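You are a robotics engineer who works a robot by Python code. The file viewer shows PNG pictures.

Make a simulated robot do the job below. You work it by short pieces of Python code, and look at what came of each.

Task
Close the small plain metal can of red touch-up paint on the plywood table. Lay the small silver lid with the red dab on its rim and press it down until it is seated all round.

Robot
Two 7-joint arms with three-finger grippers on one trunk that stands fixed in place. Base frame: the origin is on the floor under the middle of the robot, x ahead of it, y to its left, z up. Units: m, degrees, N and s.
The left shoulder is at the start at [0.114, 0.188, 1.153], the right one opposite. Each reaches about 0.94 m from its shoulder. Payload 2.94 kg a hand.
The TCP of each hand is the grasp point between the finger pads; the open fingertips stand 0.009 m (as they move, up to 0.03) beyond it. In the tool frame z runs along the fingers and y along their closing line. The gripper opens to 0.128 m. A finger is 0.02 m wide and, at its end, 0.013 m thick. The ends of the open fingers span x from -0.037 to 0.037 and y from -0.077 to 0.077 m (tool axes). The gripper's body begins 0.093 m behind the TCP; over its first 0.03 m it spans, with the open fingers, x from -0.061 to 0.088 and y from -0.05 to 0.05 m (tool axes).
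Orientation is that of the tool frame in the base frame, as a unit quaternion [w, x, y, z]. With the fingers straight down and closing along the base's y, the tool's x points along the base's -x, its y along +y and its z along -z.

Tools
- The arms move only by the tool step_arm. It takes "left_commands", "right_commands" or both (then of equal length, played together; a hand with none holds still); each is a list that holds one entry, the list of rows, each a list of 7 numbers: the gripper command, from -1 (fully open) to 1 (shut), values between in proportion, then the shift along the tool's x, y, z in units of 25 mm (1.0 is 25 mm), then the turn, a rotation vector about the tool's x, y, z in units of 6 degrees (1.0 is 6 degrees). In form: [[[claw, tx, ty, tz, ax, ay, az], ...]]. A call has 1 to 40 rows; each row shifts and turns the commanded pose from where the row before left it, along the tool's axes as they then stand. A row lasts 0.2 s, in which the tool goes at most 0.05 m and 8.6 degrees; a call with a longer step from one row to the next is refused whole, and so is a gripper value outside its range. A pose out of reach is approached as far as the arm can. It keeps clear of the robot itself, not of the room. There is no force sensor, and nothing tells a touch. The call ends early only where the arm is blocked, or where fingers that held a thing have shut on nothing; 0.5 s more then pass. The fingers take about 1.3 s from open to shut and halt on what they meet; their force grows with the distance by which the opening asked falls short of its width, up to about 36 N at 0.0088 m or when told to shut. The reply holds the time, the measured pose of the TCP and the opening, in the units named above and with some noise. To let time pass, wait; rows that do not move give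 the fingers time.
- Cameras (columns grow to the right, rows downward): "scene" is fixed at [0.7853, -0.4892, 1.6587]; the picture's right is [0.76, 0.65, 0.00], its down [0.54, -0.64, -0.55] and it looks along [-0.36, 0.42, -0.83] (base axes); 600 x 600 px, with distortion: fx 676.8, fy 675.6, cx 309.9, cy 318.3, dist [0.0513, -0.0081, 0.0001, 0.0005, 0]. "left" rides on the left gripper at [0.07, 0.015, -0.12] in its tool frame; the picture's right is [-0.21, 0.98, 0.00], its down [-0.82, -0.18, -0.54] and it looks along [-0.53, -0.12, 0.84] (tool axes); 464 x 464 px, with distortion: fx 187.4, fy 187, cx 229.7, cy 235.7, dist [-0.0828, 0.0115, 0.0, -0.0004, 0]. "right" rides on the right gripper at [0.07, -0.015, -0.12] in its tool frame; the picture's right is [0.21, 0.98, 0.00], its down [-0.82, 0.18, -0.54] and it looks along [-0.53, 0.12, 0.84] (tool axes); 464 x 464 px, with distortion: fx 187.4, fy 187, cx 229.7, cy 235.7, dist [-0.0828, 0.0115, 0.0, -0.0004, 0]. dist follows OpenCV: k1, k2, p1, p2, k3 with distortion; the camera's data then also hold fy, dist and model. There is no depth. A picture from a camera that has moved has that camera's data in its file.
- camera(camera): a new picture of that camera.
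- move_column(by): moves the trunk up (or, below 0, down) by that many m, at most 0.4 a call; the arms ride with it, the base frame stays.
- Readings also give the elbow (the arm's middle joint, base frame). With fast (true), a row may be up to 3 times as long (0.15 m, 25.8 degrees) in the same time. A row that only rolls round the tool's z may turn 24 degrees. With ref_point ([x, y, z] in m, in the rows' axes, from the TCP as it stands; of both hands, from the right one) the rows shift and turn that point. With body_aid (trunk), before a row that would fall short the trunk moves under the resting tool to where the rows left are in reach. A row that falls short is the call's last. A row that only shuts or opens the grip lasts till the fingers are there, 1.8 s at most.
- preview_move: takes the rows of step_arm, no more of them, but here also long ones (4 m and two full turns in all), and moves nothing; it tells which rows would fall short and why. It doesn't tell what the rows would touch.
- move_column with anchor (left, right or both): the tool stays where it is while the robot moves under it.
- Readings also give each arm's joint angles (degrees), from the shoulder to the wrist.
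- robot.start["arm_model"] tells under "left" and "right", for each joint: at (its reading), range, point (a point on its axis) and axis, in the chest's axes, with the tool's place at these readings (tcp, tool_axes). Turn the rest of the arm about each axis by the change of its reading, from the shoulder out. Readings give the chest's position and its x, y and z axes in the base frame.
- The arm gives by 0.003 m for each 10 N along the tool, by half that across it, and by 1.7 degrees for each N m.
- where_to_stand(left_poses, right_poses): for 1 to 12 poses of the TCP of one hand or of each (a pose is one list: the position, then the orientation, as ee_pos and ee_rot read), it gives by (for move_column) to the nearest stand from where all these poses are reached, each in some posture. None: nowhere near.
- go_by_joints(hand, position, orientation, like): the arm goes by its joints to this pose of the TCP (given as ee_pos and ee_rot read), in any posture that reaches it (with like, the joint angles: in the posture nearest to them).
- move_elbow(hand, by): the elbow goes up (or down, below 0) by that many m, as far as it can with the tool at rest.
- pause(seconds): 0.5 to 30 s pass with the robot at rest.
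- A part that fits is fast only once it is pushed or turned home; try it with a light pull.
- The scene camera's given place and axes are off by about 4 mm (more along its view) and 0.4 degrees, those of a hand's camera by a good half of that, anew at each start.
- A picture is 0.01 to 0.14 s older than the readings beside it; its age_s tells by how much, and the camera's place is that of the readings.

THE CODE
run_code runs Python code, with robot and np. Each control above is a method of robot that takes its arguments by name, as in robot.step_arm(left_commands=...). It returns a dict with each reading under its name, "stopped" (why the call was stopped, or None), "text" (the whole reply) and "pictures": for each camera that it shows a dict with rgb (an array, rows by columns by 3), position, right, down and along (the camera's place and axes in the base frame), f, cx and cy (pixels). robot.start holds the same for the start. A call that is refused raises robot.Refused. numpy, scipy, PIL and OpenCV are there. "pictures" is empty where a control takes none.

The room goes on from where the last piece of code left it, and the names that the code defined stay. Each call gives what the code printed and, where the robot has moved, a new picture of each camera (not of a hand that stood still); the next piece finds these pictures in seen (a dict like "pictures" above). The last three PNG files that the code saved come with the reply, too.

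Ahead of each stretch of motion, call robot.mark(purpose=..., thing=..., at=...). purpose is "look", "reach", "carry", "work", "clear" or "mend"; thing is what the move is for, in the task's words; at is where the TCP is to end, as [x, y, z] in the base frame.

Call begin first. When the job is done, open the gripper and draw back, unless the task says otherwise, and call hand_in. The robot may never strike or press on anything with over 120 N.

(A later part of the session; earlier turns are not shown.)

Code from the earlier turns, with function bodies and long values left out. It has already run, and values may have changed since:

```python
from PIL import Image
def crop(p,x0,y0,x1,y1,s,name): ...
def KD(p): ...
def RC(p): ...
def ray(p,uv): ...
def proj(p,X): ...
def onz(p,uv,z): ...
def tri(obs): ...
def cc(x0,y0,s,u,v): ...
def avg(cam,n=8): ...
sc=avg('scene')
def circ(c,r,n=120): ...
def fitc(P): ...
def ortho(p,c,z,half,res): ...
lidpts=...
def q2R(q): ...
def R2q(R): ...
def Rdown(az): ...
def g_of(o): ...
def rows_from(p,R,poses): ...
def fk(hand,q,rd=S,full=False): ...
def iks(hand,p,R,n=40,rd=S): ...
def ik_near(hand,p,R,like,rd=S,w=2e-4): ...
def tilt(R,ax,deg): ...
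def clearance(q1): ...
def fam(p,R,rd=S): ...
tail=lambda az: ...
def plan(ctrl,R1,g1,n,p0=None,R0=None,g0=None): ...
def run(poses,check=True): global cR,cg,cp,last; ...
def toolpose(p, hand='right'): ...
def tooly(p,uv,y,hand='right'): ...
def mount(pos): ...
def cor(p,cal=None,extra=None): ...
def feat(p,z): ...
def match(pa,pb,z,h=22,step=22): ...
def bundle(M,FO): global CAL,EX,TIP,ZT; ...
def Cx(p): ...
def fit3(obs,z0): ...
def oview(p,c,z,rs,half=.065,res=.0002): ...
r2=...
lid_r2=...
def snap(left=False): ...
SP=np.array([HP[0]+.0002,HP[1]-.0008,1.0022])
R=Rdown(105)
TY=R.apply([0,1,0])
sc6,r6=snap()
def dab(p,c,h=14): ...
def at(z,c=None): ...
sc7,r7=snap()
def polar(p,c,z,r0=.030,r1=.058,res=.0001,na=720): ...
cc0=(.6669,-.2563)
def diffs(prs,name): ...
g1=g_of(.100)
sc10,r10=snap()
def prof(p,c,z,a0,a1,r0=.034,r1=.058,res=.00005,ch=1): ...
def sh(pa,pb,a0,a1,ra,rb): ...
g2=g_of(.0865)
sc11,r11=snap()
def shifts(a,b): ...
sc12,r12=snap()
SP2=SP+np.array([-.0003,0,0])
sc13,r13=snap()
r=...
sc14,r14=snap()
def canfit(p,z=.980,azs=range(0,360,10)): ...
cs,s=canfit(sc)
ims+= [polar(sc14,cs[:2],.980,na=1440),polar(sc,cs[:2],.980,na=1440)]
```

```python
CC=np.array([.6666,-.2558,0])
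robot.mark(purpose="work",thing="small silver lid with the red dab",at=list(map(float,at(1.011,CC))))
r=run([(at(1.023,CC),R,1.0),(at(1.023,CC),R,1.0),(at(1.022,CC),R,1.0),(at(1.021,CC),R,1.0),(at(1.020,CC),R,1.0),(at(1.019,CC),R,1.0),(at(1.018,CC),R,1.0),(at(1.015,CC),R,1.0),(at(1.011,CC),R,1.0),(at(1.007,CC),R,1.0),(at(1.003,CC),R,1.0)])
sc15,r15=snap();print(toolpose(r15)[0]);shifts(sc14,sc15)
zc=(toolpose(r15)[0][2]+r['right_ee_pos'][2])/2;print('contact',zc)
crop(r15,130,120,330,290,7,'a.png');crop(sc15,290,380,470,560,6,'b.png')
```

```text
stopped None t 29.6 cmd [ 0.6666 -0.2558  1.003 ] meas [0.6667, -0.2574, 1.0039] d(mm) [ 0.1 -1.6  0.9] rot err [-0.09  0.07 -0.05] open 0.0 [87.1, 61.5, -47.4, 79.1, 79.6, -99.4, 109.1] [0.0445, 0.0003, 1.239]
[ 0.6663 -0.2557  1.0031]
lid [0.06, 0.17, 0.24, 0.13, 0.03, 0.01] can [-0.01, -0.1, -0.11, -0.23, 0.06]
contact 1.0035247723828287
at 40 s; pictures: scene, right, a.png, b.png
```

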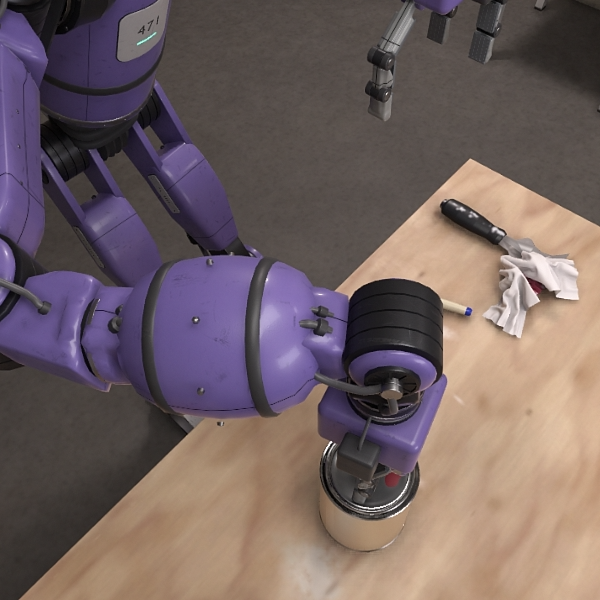

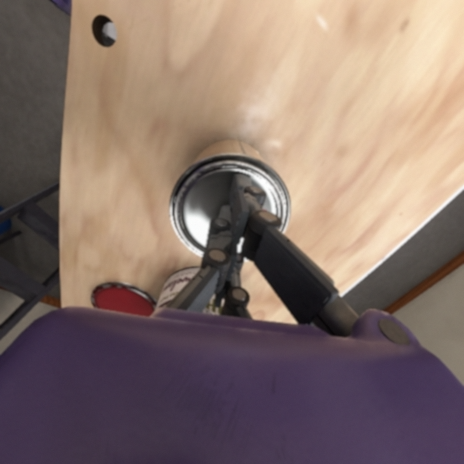

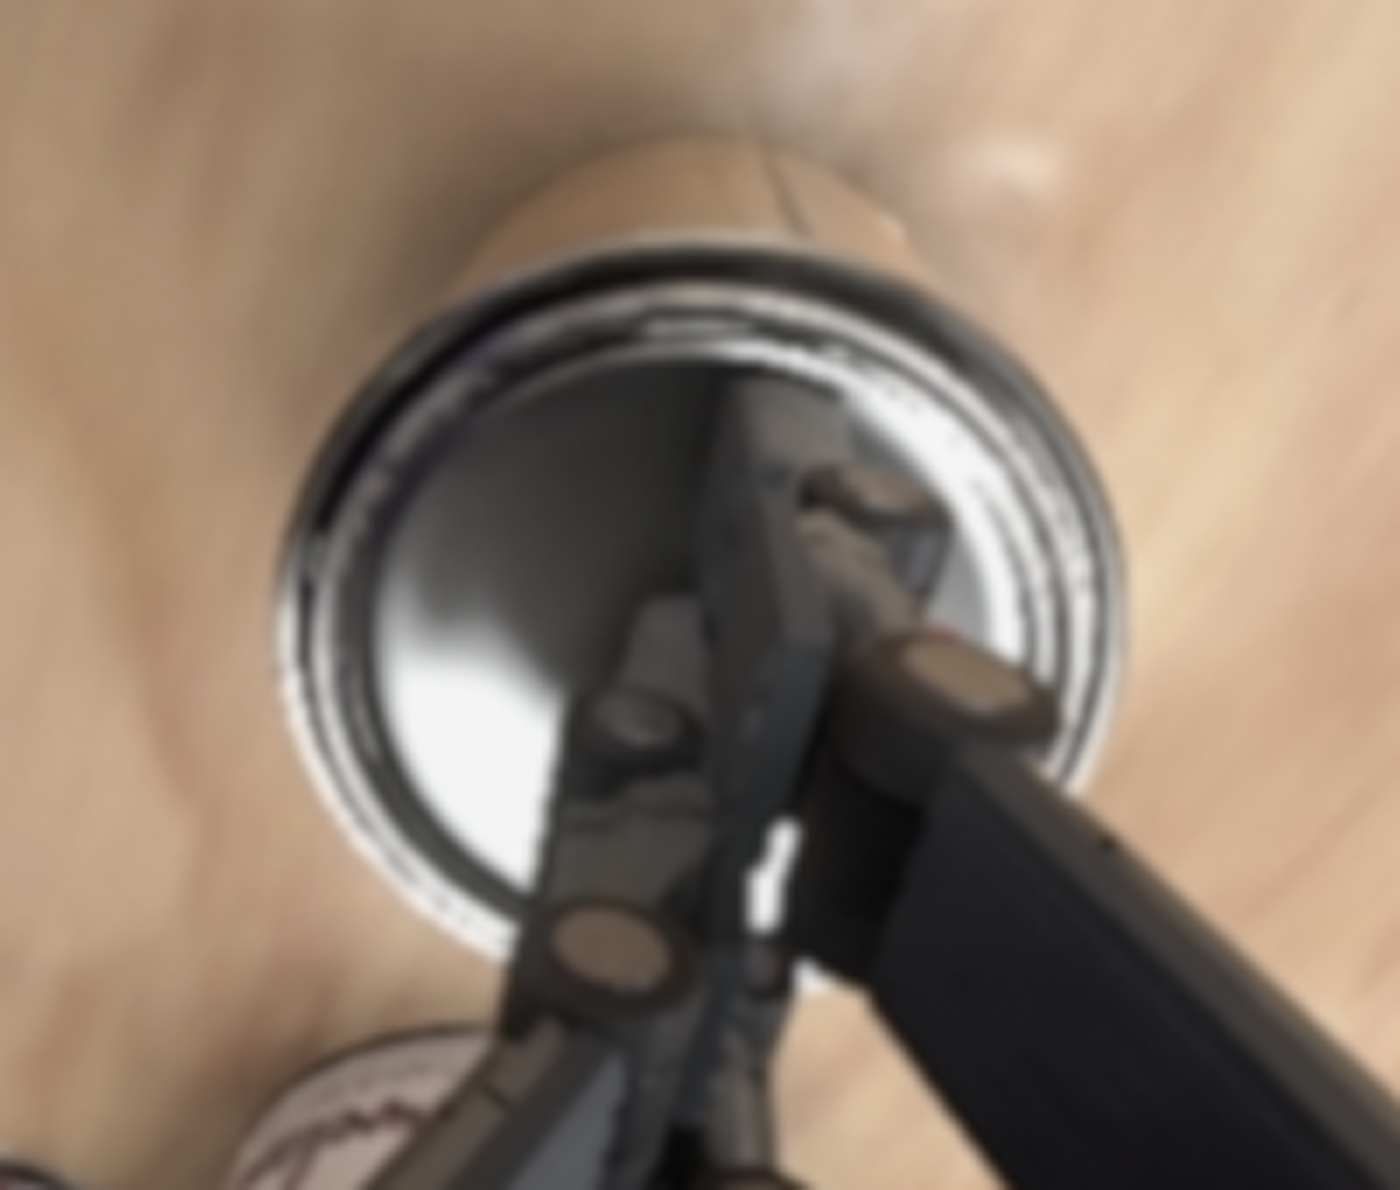

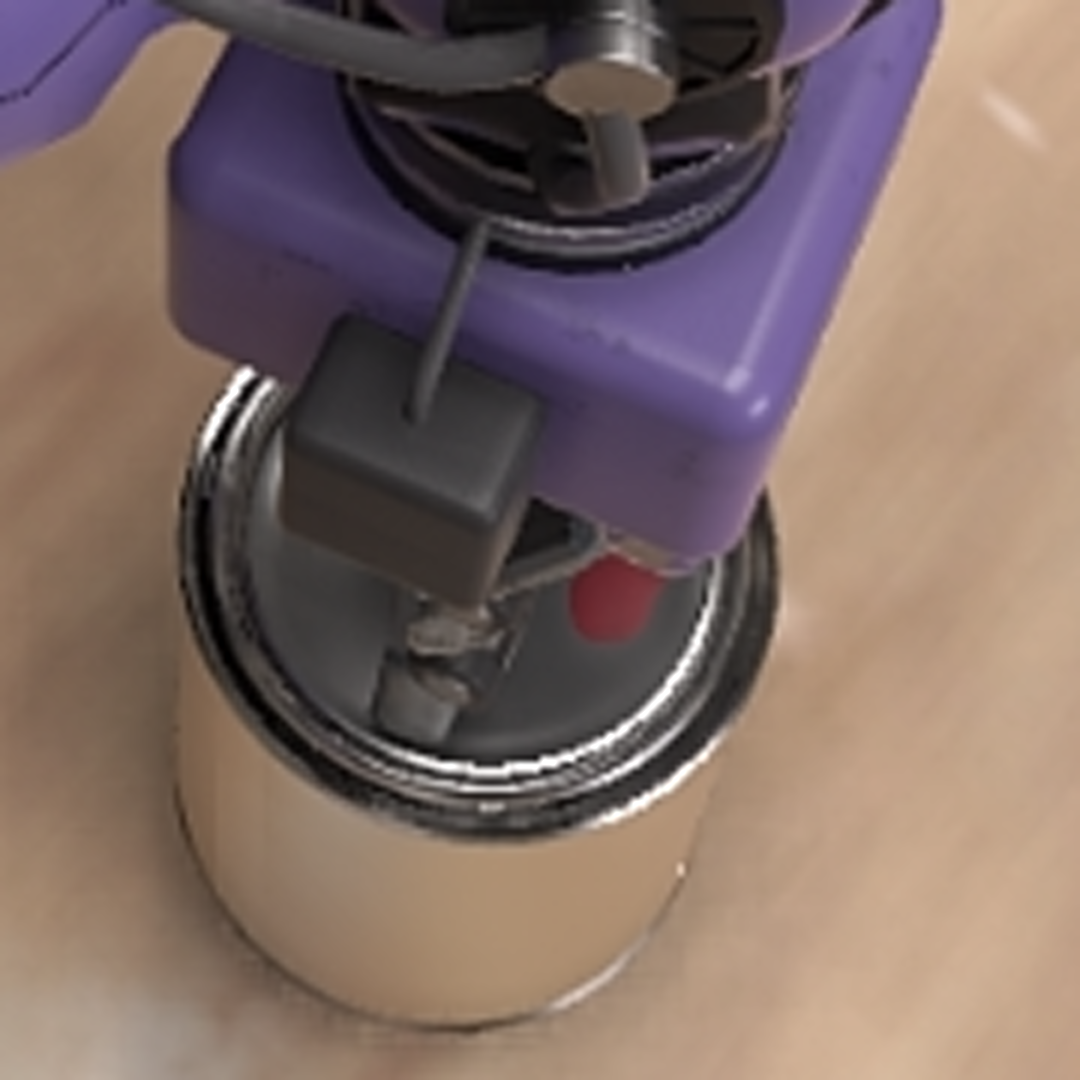

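```python
print(tooly(r15,[cc(130,120,7,733,375)],0.0))
def snap(n=1):
    o=[]
    for c in ['scene','right']:
        p=avg(c,n);p['cam']=c;o.append(p)
    return o
robot.mark(purpose="work",thing="small silver lid with the red dab",at=list(map(float,at(1.002,CC))))
r=run([(at(z,CC),R,1.0) for z in [.999,.995,.991,.9875,.985,.984]])
sc16,r16=snap();print(toolpose(r16)[0]);shifts(sc15,sc16)
crop(r16,130,120,330,290,7,'a.png');crop(sc16,290,380,470,560,6,'b.png');diffs([(sc15,sc16)],'c.png')
```

```text
[[0.0223 0.     0.0784]]
stopped None t 42.6 cmd [ 0.6666 -0.2558  0.984 ] meas [0.6715, -0.255, 0.9962] d(mm) [ 4.9  0.8 12.2] rot err [ 0.18 -0.71 -0.05] open 0.0 [86.8, 61.4, -48.5, 78.5, 79.4, -97.3, 108.9] [0.0437, 0.0006, 1.239]
[ 0.6711 -0.255   0.9947]
lid [-0.02, 0.09, -0.14, -0.3, -0.4, -0.31] can [0.06, 0.03, -0.01, -0.2, -0.18]
at 43 s; pictures: scene, right, a.png, b.png, c.png
```

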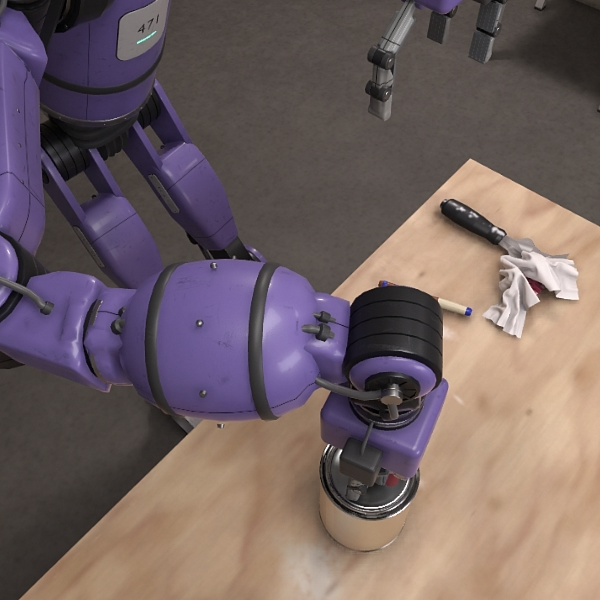

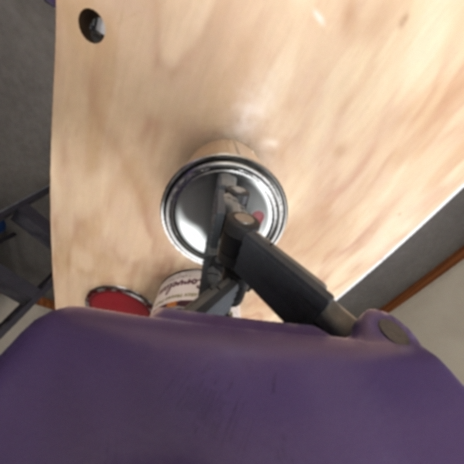

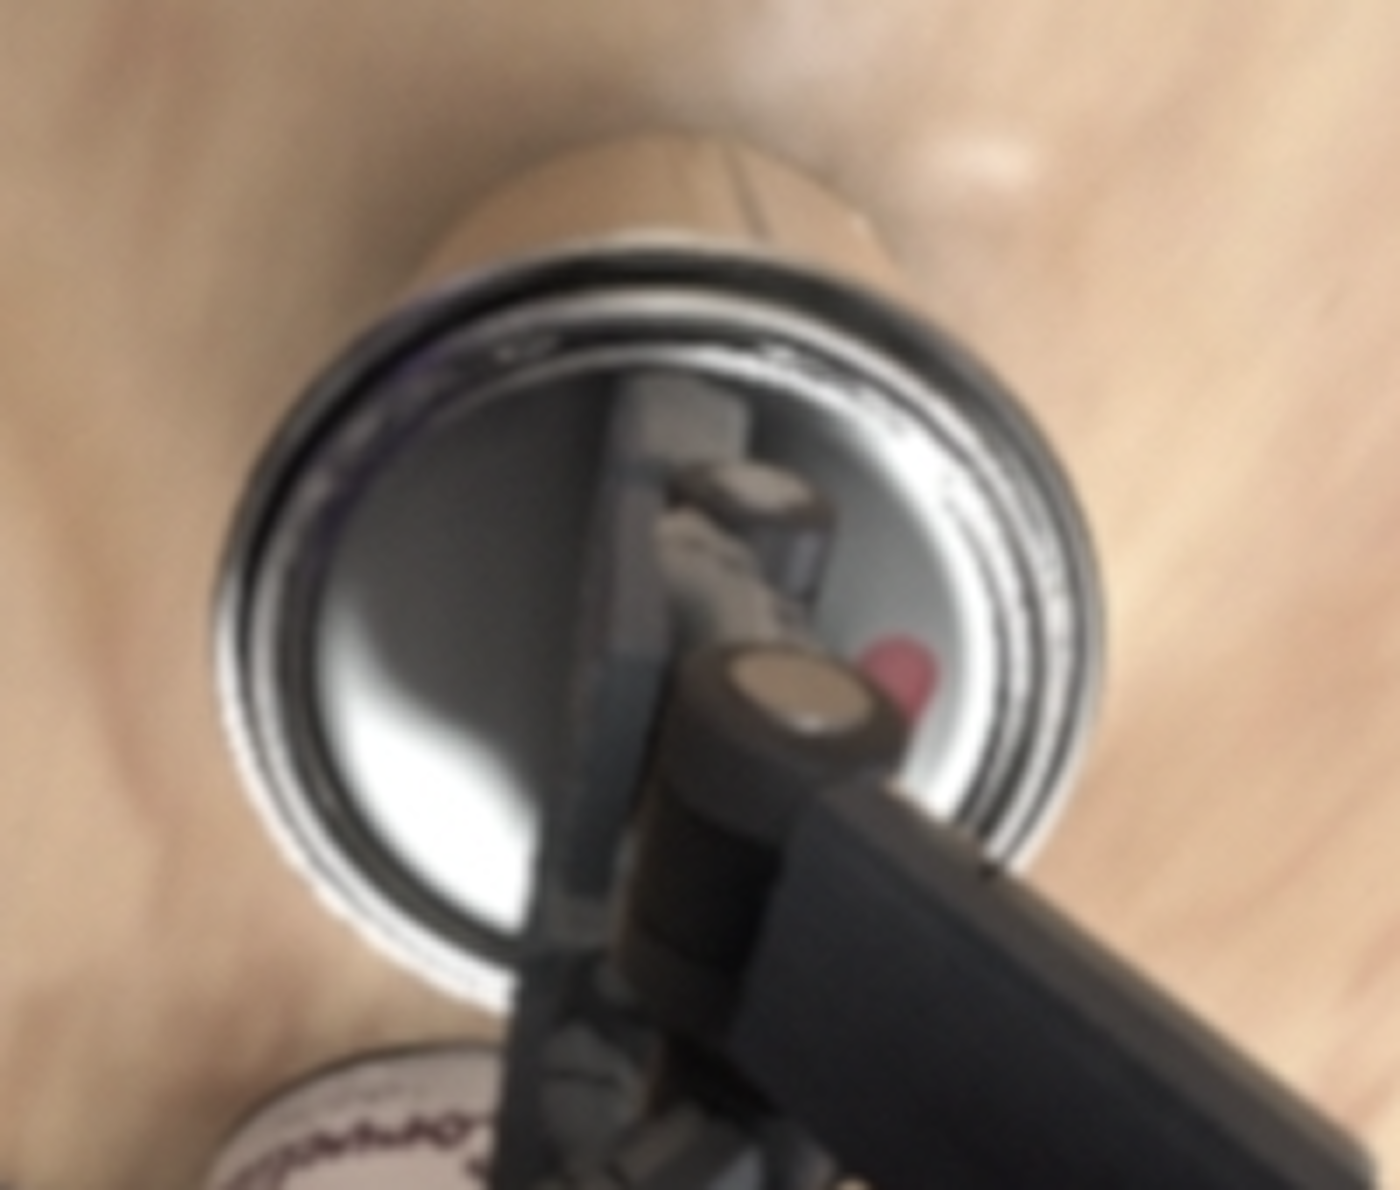

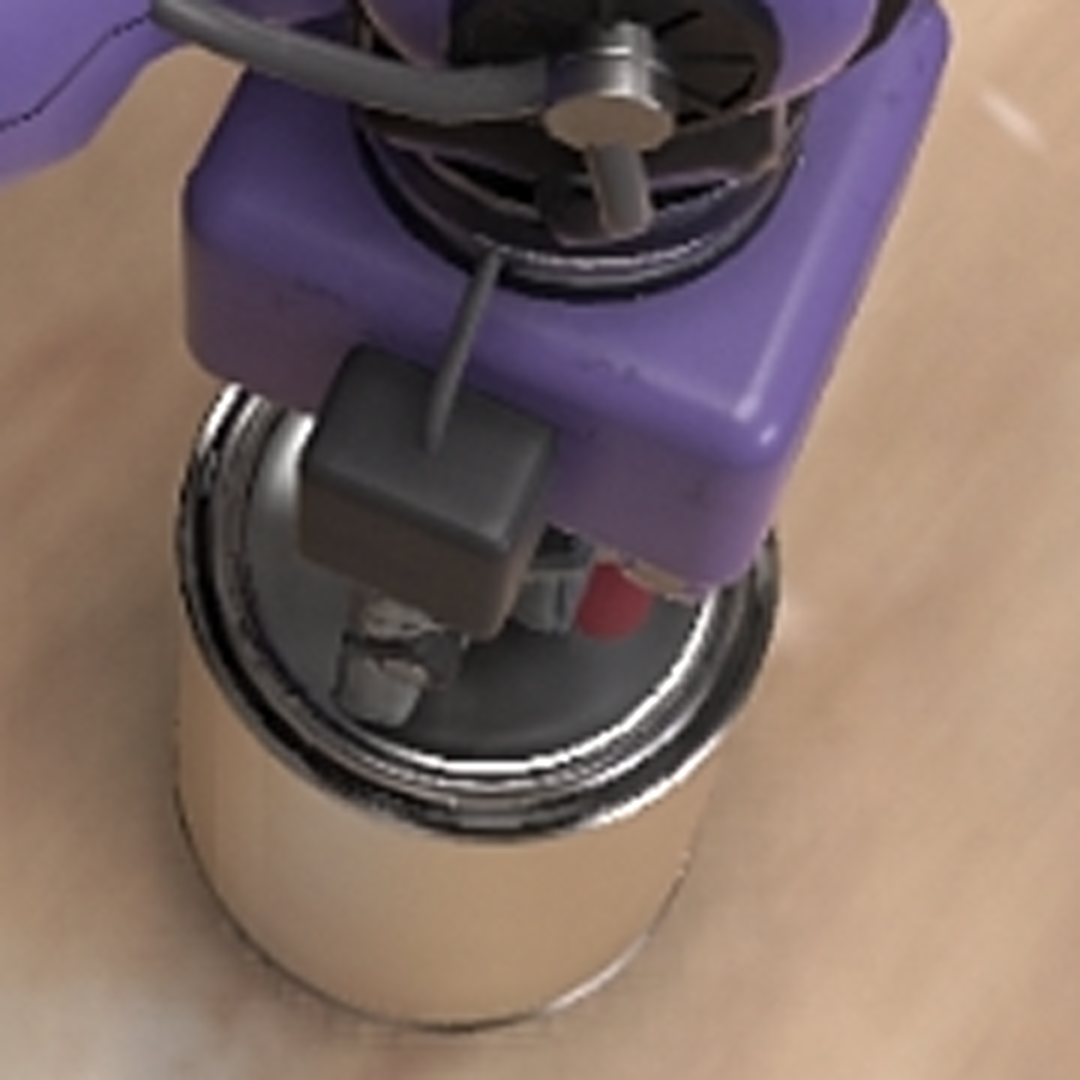

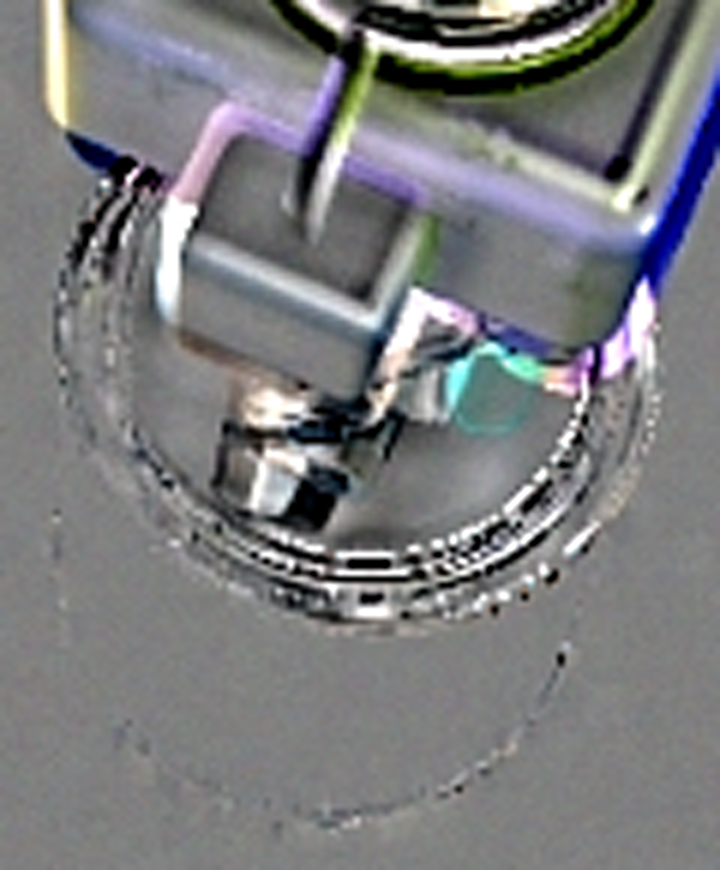

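```python
PC=np.array([.6664,-.2557,0])-.0085*TY
gp=g_of(.046)
robot.mark(purpose="mend",thing="small silver lid with the red dab",at=list(map(float,at(1.014))))
r=run([(at(.994,CC),R,1.0),(at(1.006,CC),R,1.0),(at(1.017,CC),R,1.0),((at(1.021,CC)+at(1.021))/2,R,gp),(at(1.021),R,gp),(at(1.020),R,gp)])
sc17,r17=snap(2);print(toolpose(r17)[0]);shifts(sc16,sc17);shifts(sc14,sc17)
crop(r17,130,120,330,290,7,'a.png');crop(sc17,290,380,470,560,6,'b.png');diffs([(sc14,sc17)],'c.png')
```

```text
stopped None t 44.2 cmd [ 0.6582 -0.2579  1.02  ] meas [0.6595, -0.2591, 1.0214] d(mm) [ 1.3 -1.2  1.4] rot err [-0.41  0.03 -0.05] open 0.0457 [87.8, 63.0, -47.3, 81.0, 80.9, -100.7, 110.2] [0.0446, 0.0009, 1.2403]
[ 0.659  -0.2593  1.0217]
lid [1.01, 0.17, -0.11, -0.51, -0.84, -1.19] can [1.2, 0.77, 0.08, -0.03, -1.5]
lid [1.06, 0.42, -0.06, -0.67, -1.18, -1.5] can [1.25, 0.71, -0.05, -0.78, -1.5]
at 44 s; pictures: scene, right, a.png, b.png, c.png
```

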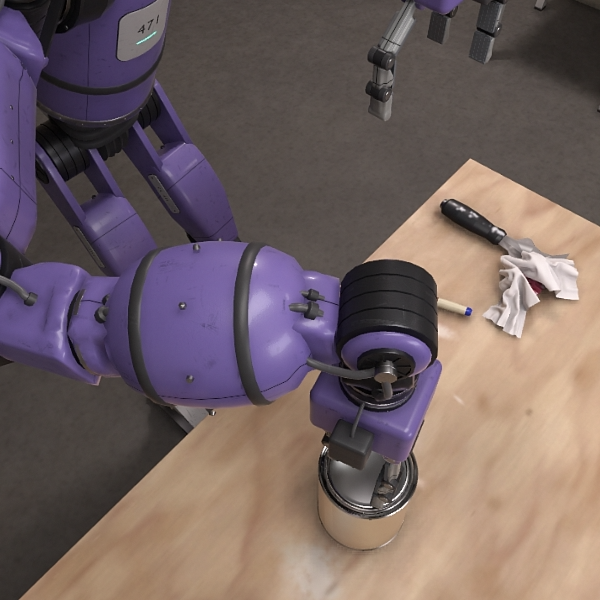

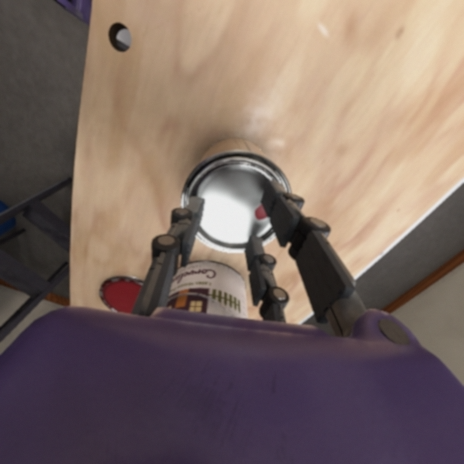

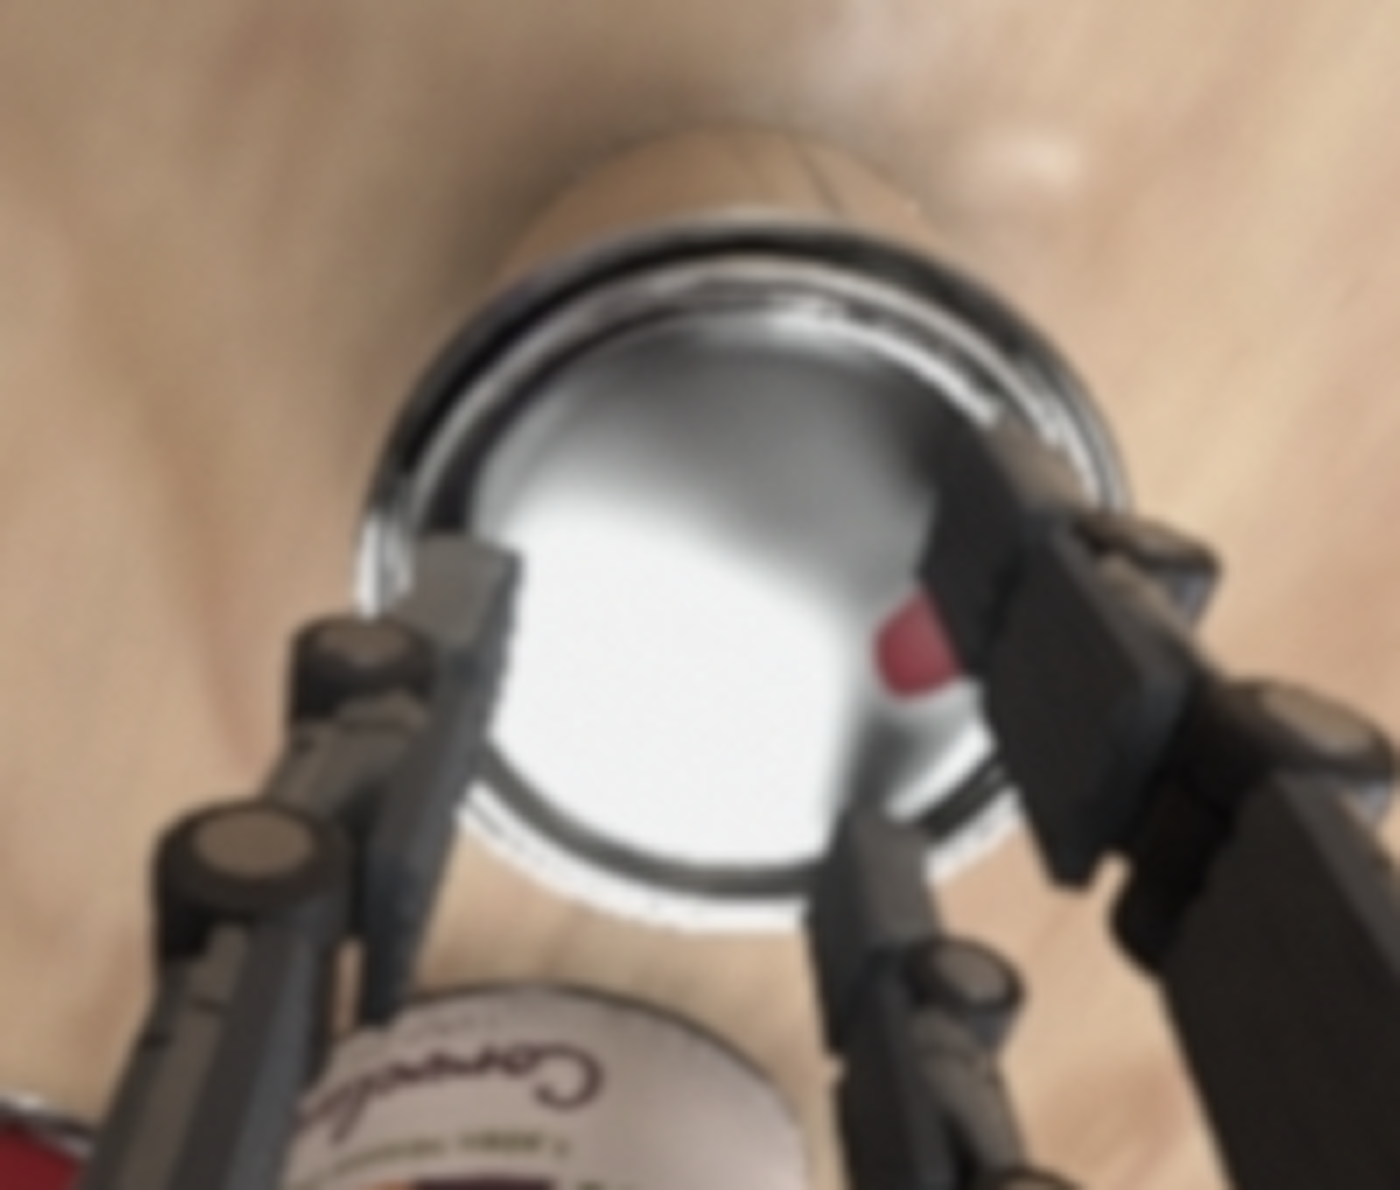

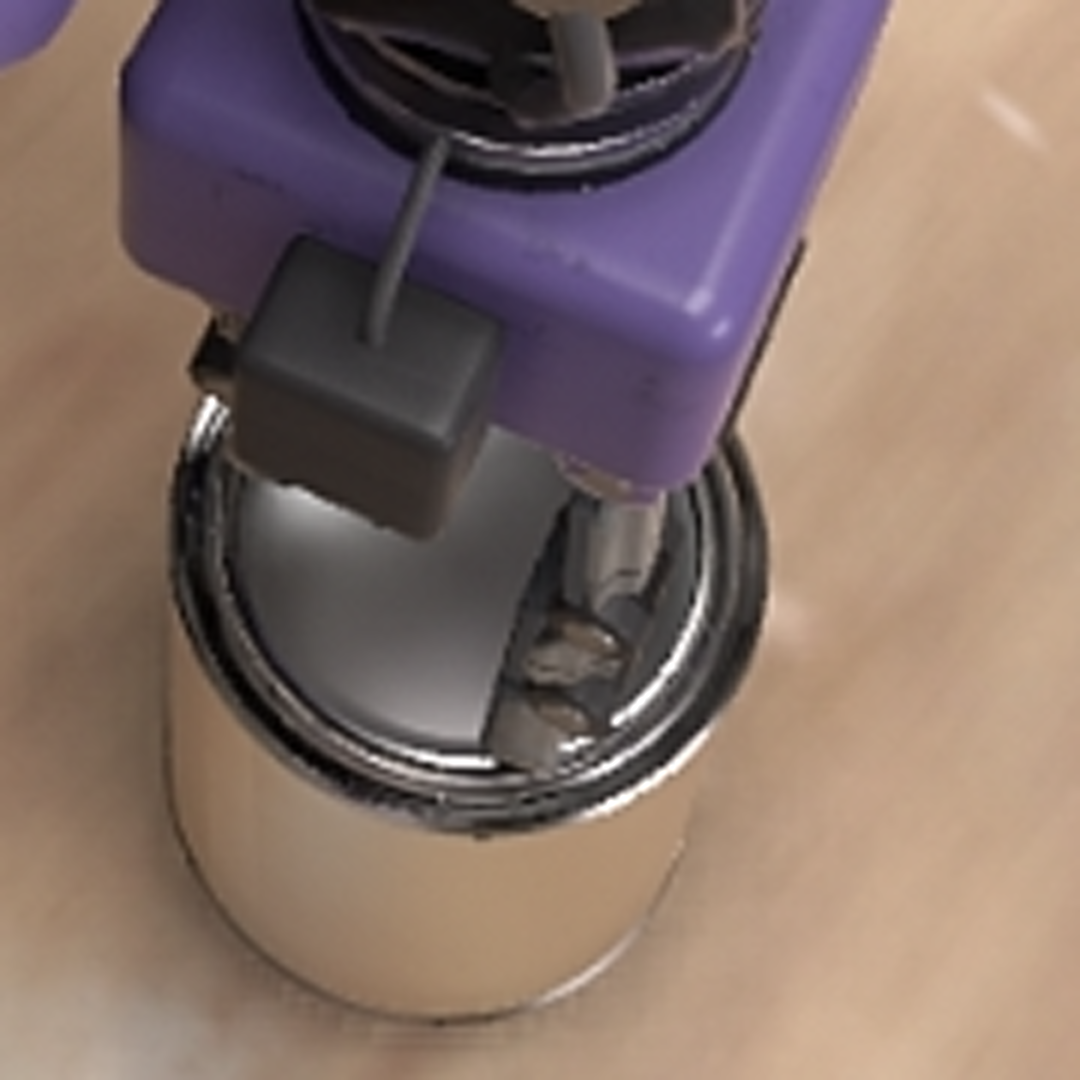

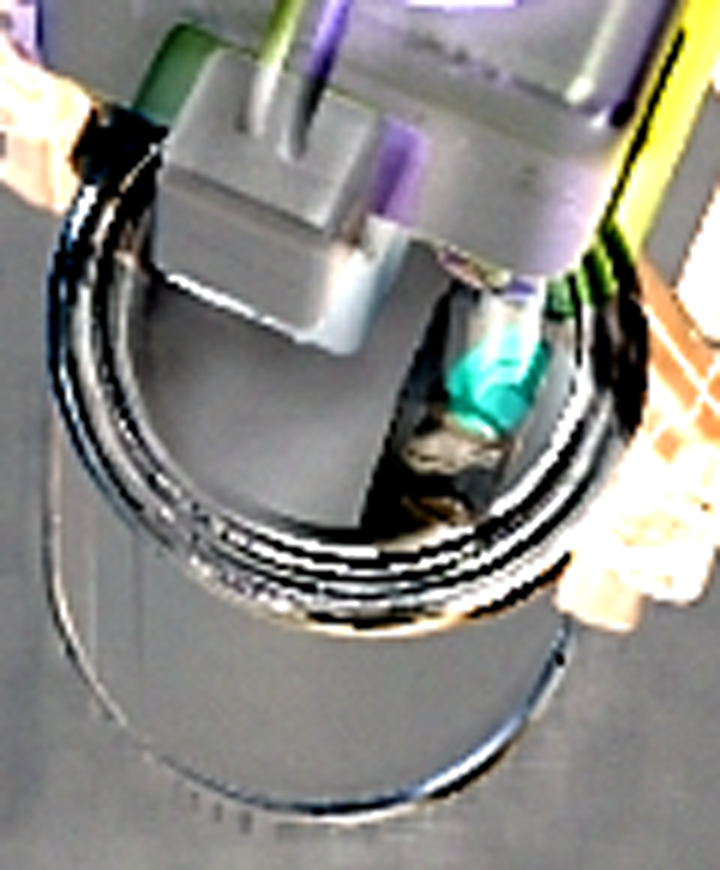

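```python
cc0=(.6650,-.2563)
azs=list(range(215,330,8))+list(range(0,45,8))
cn,_=canfit(sc17,azs=azs);cc0=(.6669,-.2563);co,_=canfit(sc7,azs=azs);print(cn,co,cn-co)
dC=(cn-co)[:2];cc0=tuple(np.array([.6669,-.2563])+dC)
PC=np.array([.6664,-.2557,0])+np.r_[dC,0]-.0085*TY
print(PC)
assert np.linalg.norm(dC)<.004
robot.mark(purpose="work",thing="small silver lid with the red dab",at=list(map(float,at(1.012))))
r=run([(at(z),R,gp) for z in [1.0175,1.014,1.011]])
sc18,r18=snap(1);print(toolpose(r18)[0],r['chest axes'],r['left_ee_pos']);shifts(sc17,sc18)
r=run([(at(z),R,gp) for z in [1.007,1.002,.997,.993,.990,.988]])
sc19,r19=snap(1);print(toolpose(r19)[0],r['chest axes'],r['left_ee_pos']);shifts(sc18,sc19)
crop(r19,130,120,330,290,7,'a.png');crop(sc19,290,380,470,560,6,'b.png');diffs([(sc18,sc19)],'c.png')
```

```text
[ 0.6649 -0.2567  0.0517] [ 0.6671 -0.2568  0.0517] [-0.0022  0.0001  0.    ]
[ 0.656  -0.2578  0.    ]
stopped None t 45.0 cmd [ 0.656  -0.2578  1.011 ] meas [0.6568, -0.2597, 1.0147] d(mm) [ 0.8 -1.9  3.7] rot err [-0.39 -0.13  0.11] open 0.0457 [86.8, 63.2, -47.2, 81.8, 80.6, -99.9, 110.4] [0.0435, 0.001, 1.2402]
[ 0.6549 -0.259   1.0136] [[0.9092, 0.0, -0.4163], [0.0, 1.0, -0.0001], [0.4163, 0.0, 0.9092]] [0.4861, 0.0386, 1.2123]
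lid [-0.08, -0.04, -0.06, -0.02, 0.02, -0.02] can [-0.01, 0.0, 0.0, 0.03, 0.01]
stopped None t 46.4 cmd [ 0.656  -0.2578  0.988 ] meas [0.6556, -0.2587, 1.0128] d(mm) [-0.4 -0.9 24.8] rot err [-0.05 -0.82 -0.05] open 0.0472 [86.3, 63.0, -46.8, 81.6, 80.1, -99.2, 110.2] [0.0402, 0.0009, 1.2392]
[ 0.6575 -0.2594  1.0111] [[0.9105, -0.0004, -0.4135], [0.0, 1.0, -0.0008], [0.4135, 0.0008, 0.9105]] [0.4828, 0.0389, 1.2117]
lid [-0.04, -0.04, -0.05, -0.11, -0.12, -0.04] can [0.02, 0.01, -0.01, -1.27, 0.0]
at 46 s; pictures: scene, right, left, a.png, b.png, c.png
```

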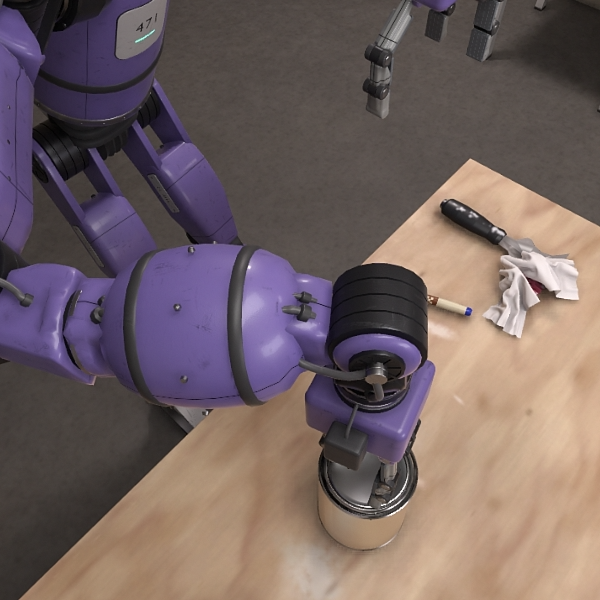

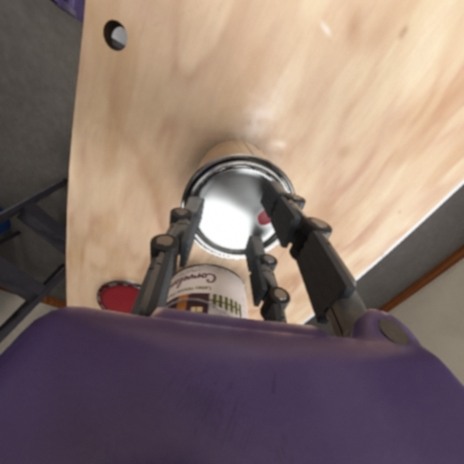

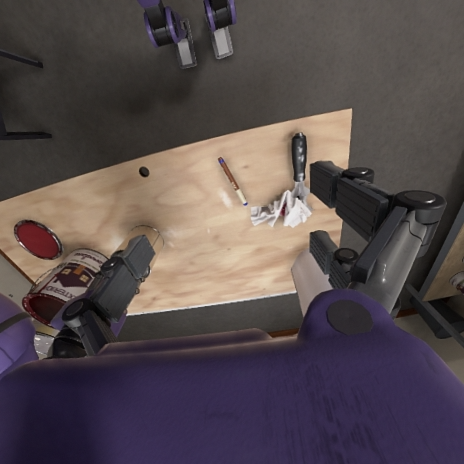

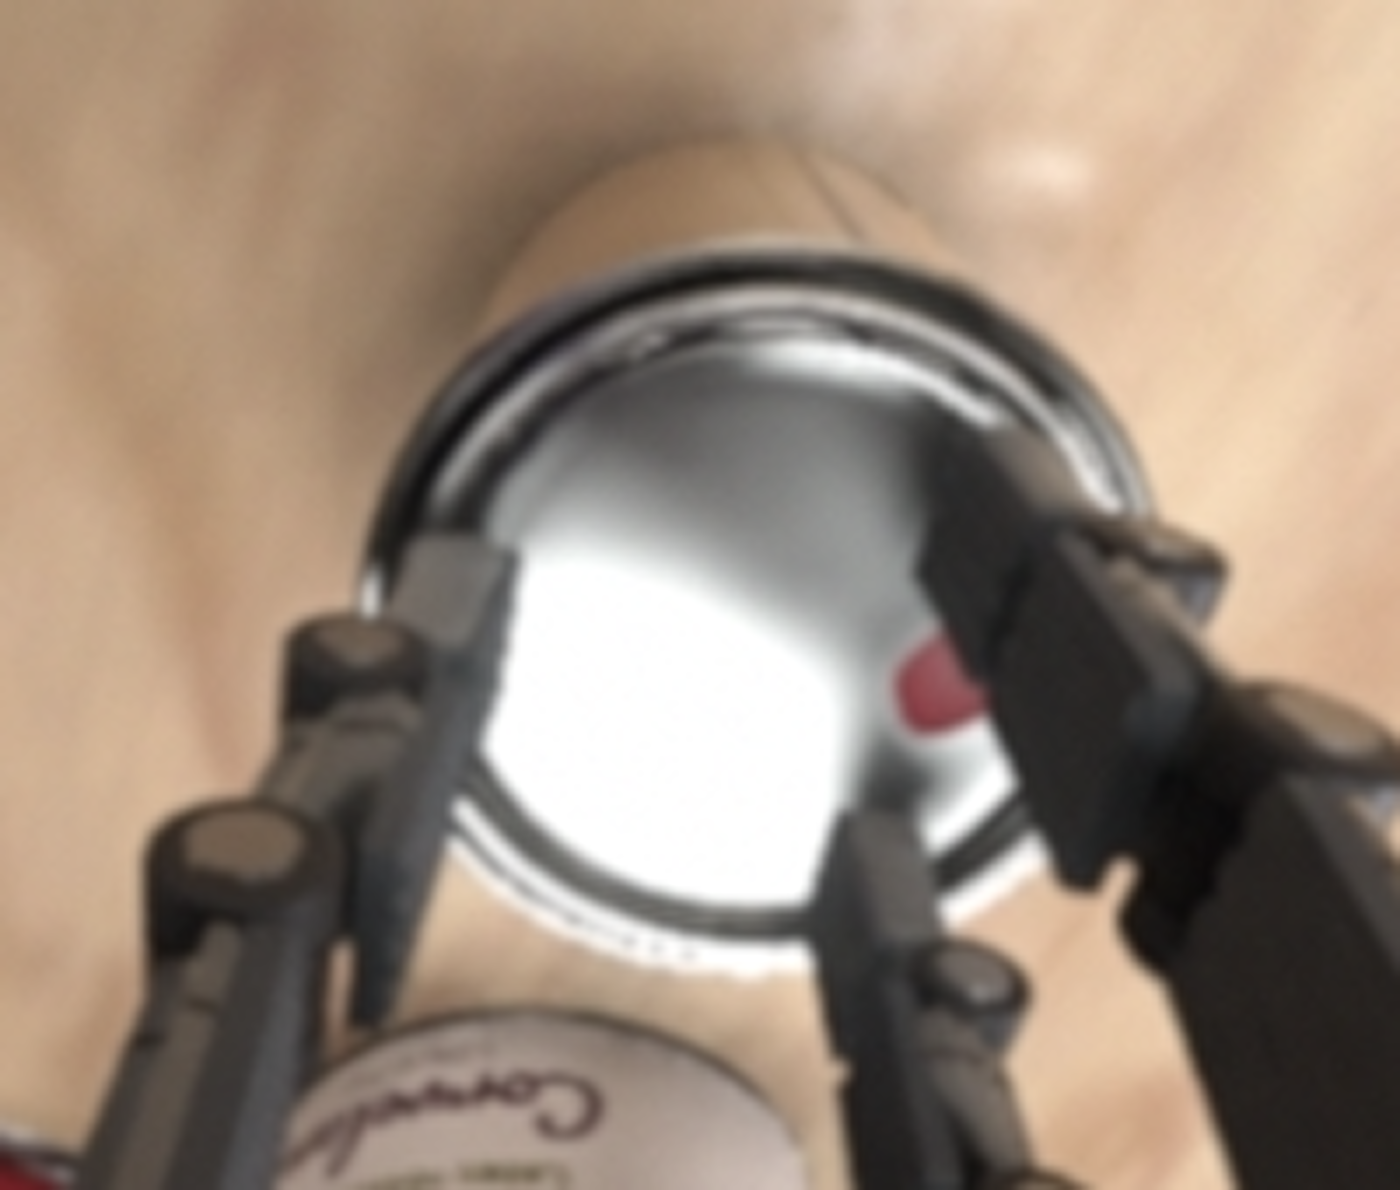

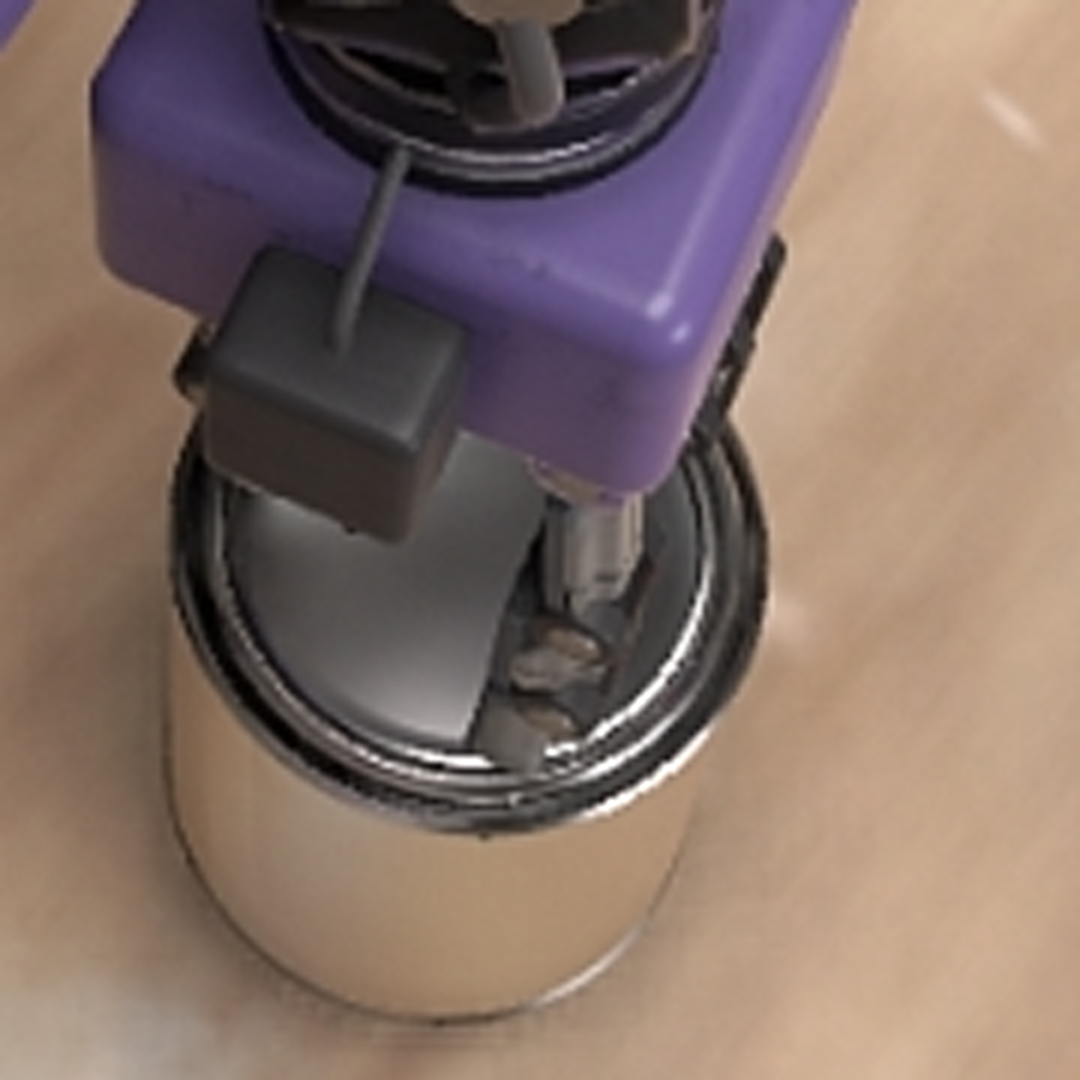

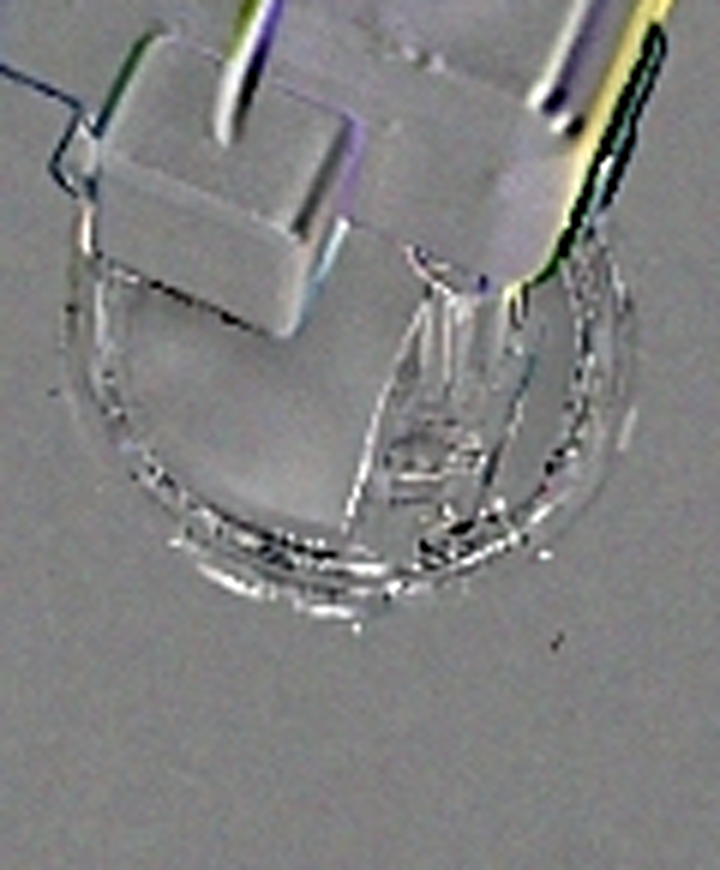

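```python
r=run([(at(z),R,gp) for z in [.986,.984,.9828]])
sc20,r20=snap(1);print(toolpose(r20)[0],r['chest axes'],r['left_ee_pos']);shifts(sc19,sc20)
crop(r20,130,120,330,290,7,'a.png');diffs([(sc19,sc20)],'c.png')
```

```text
stopped None t 47.3 cmd [ 0.656  -0.2578  0.9828] meas [0.6578, -0.259, 1.0116] d(mm) [ 1.8 -1.2 28.8] rot err [-0.05 -0.82 -0.05] open 0.0478 [86.2, 62.8, -46.9, 81.3, 79.9, -99.2, 110.0] [0.0397, 0.001, 1.2391]
[ 0.6565 -0.2583  1.0097] [[0.9106, -0.0004, -0.4133], [0.0, 1.0, -0.0009], [0.4133, 0.0009, 0.9106]] [0.4819, 0.0406, 1.2129]
lid [0.23, 0.33, 0.43, 0.5, 0.53, 0.28] can [0.0, 0.01, 0.02, 1.49, -0.03]
at 47 s; pictures: scene, a.png, c.png
```

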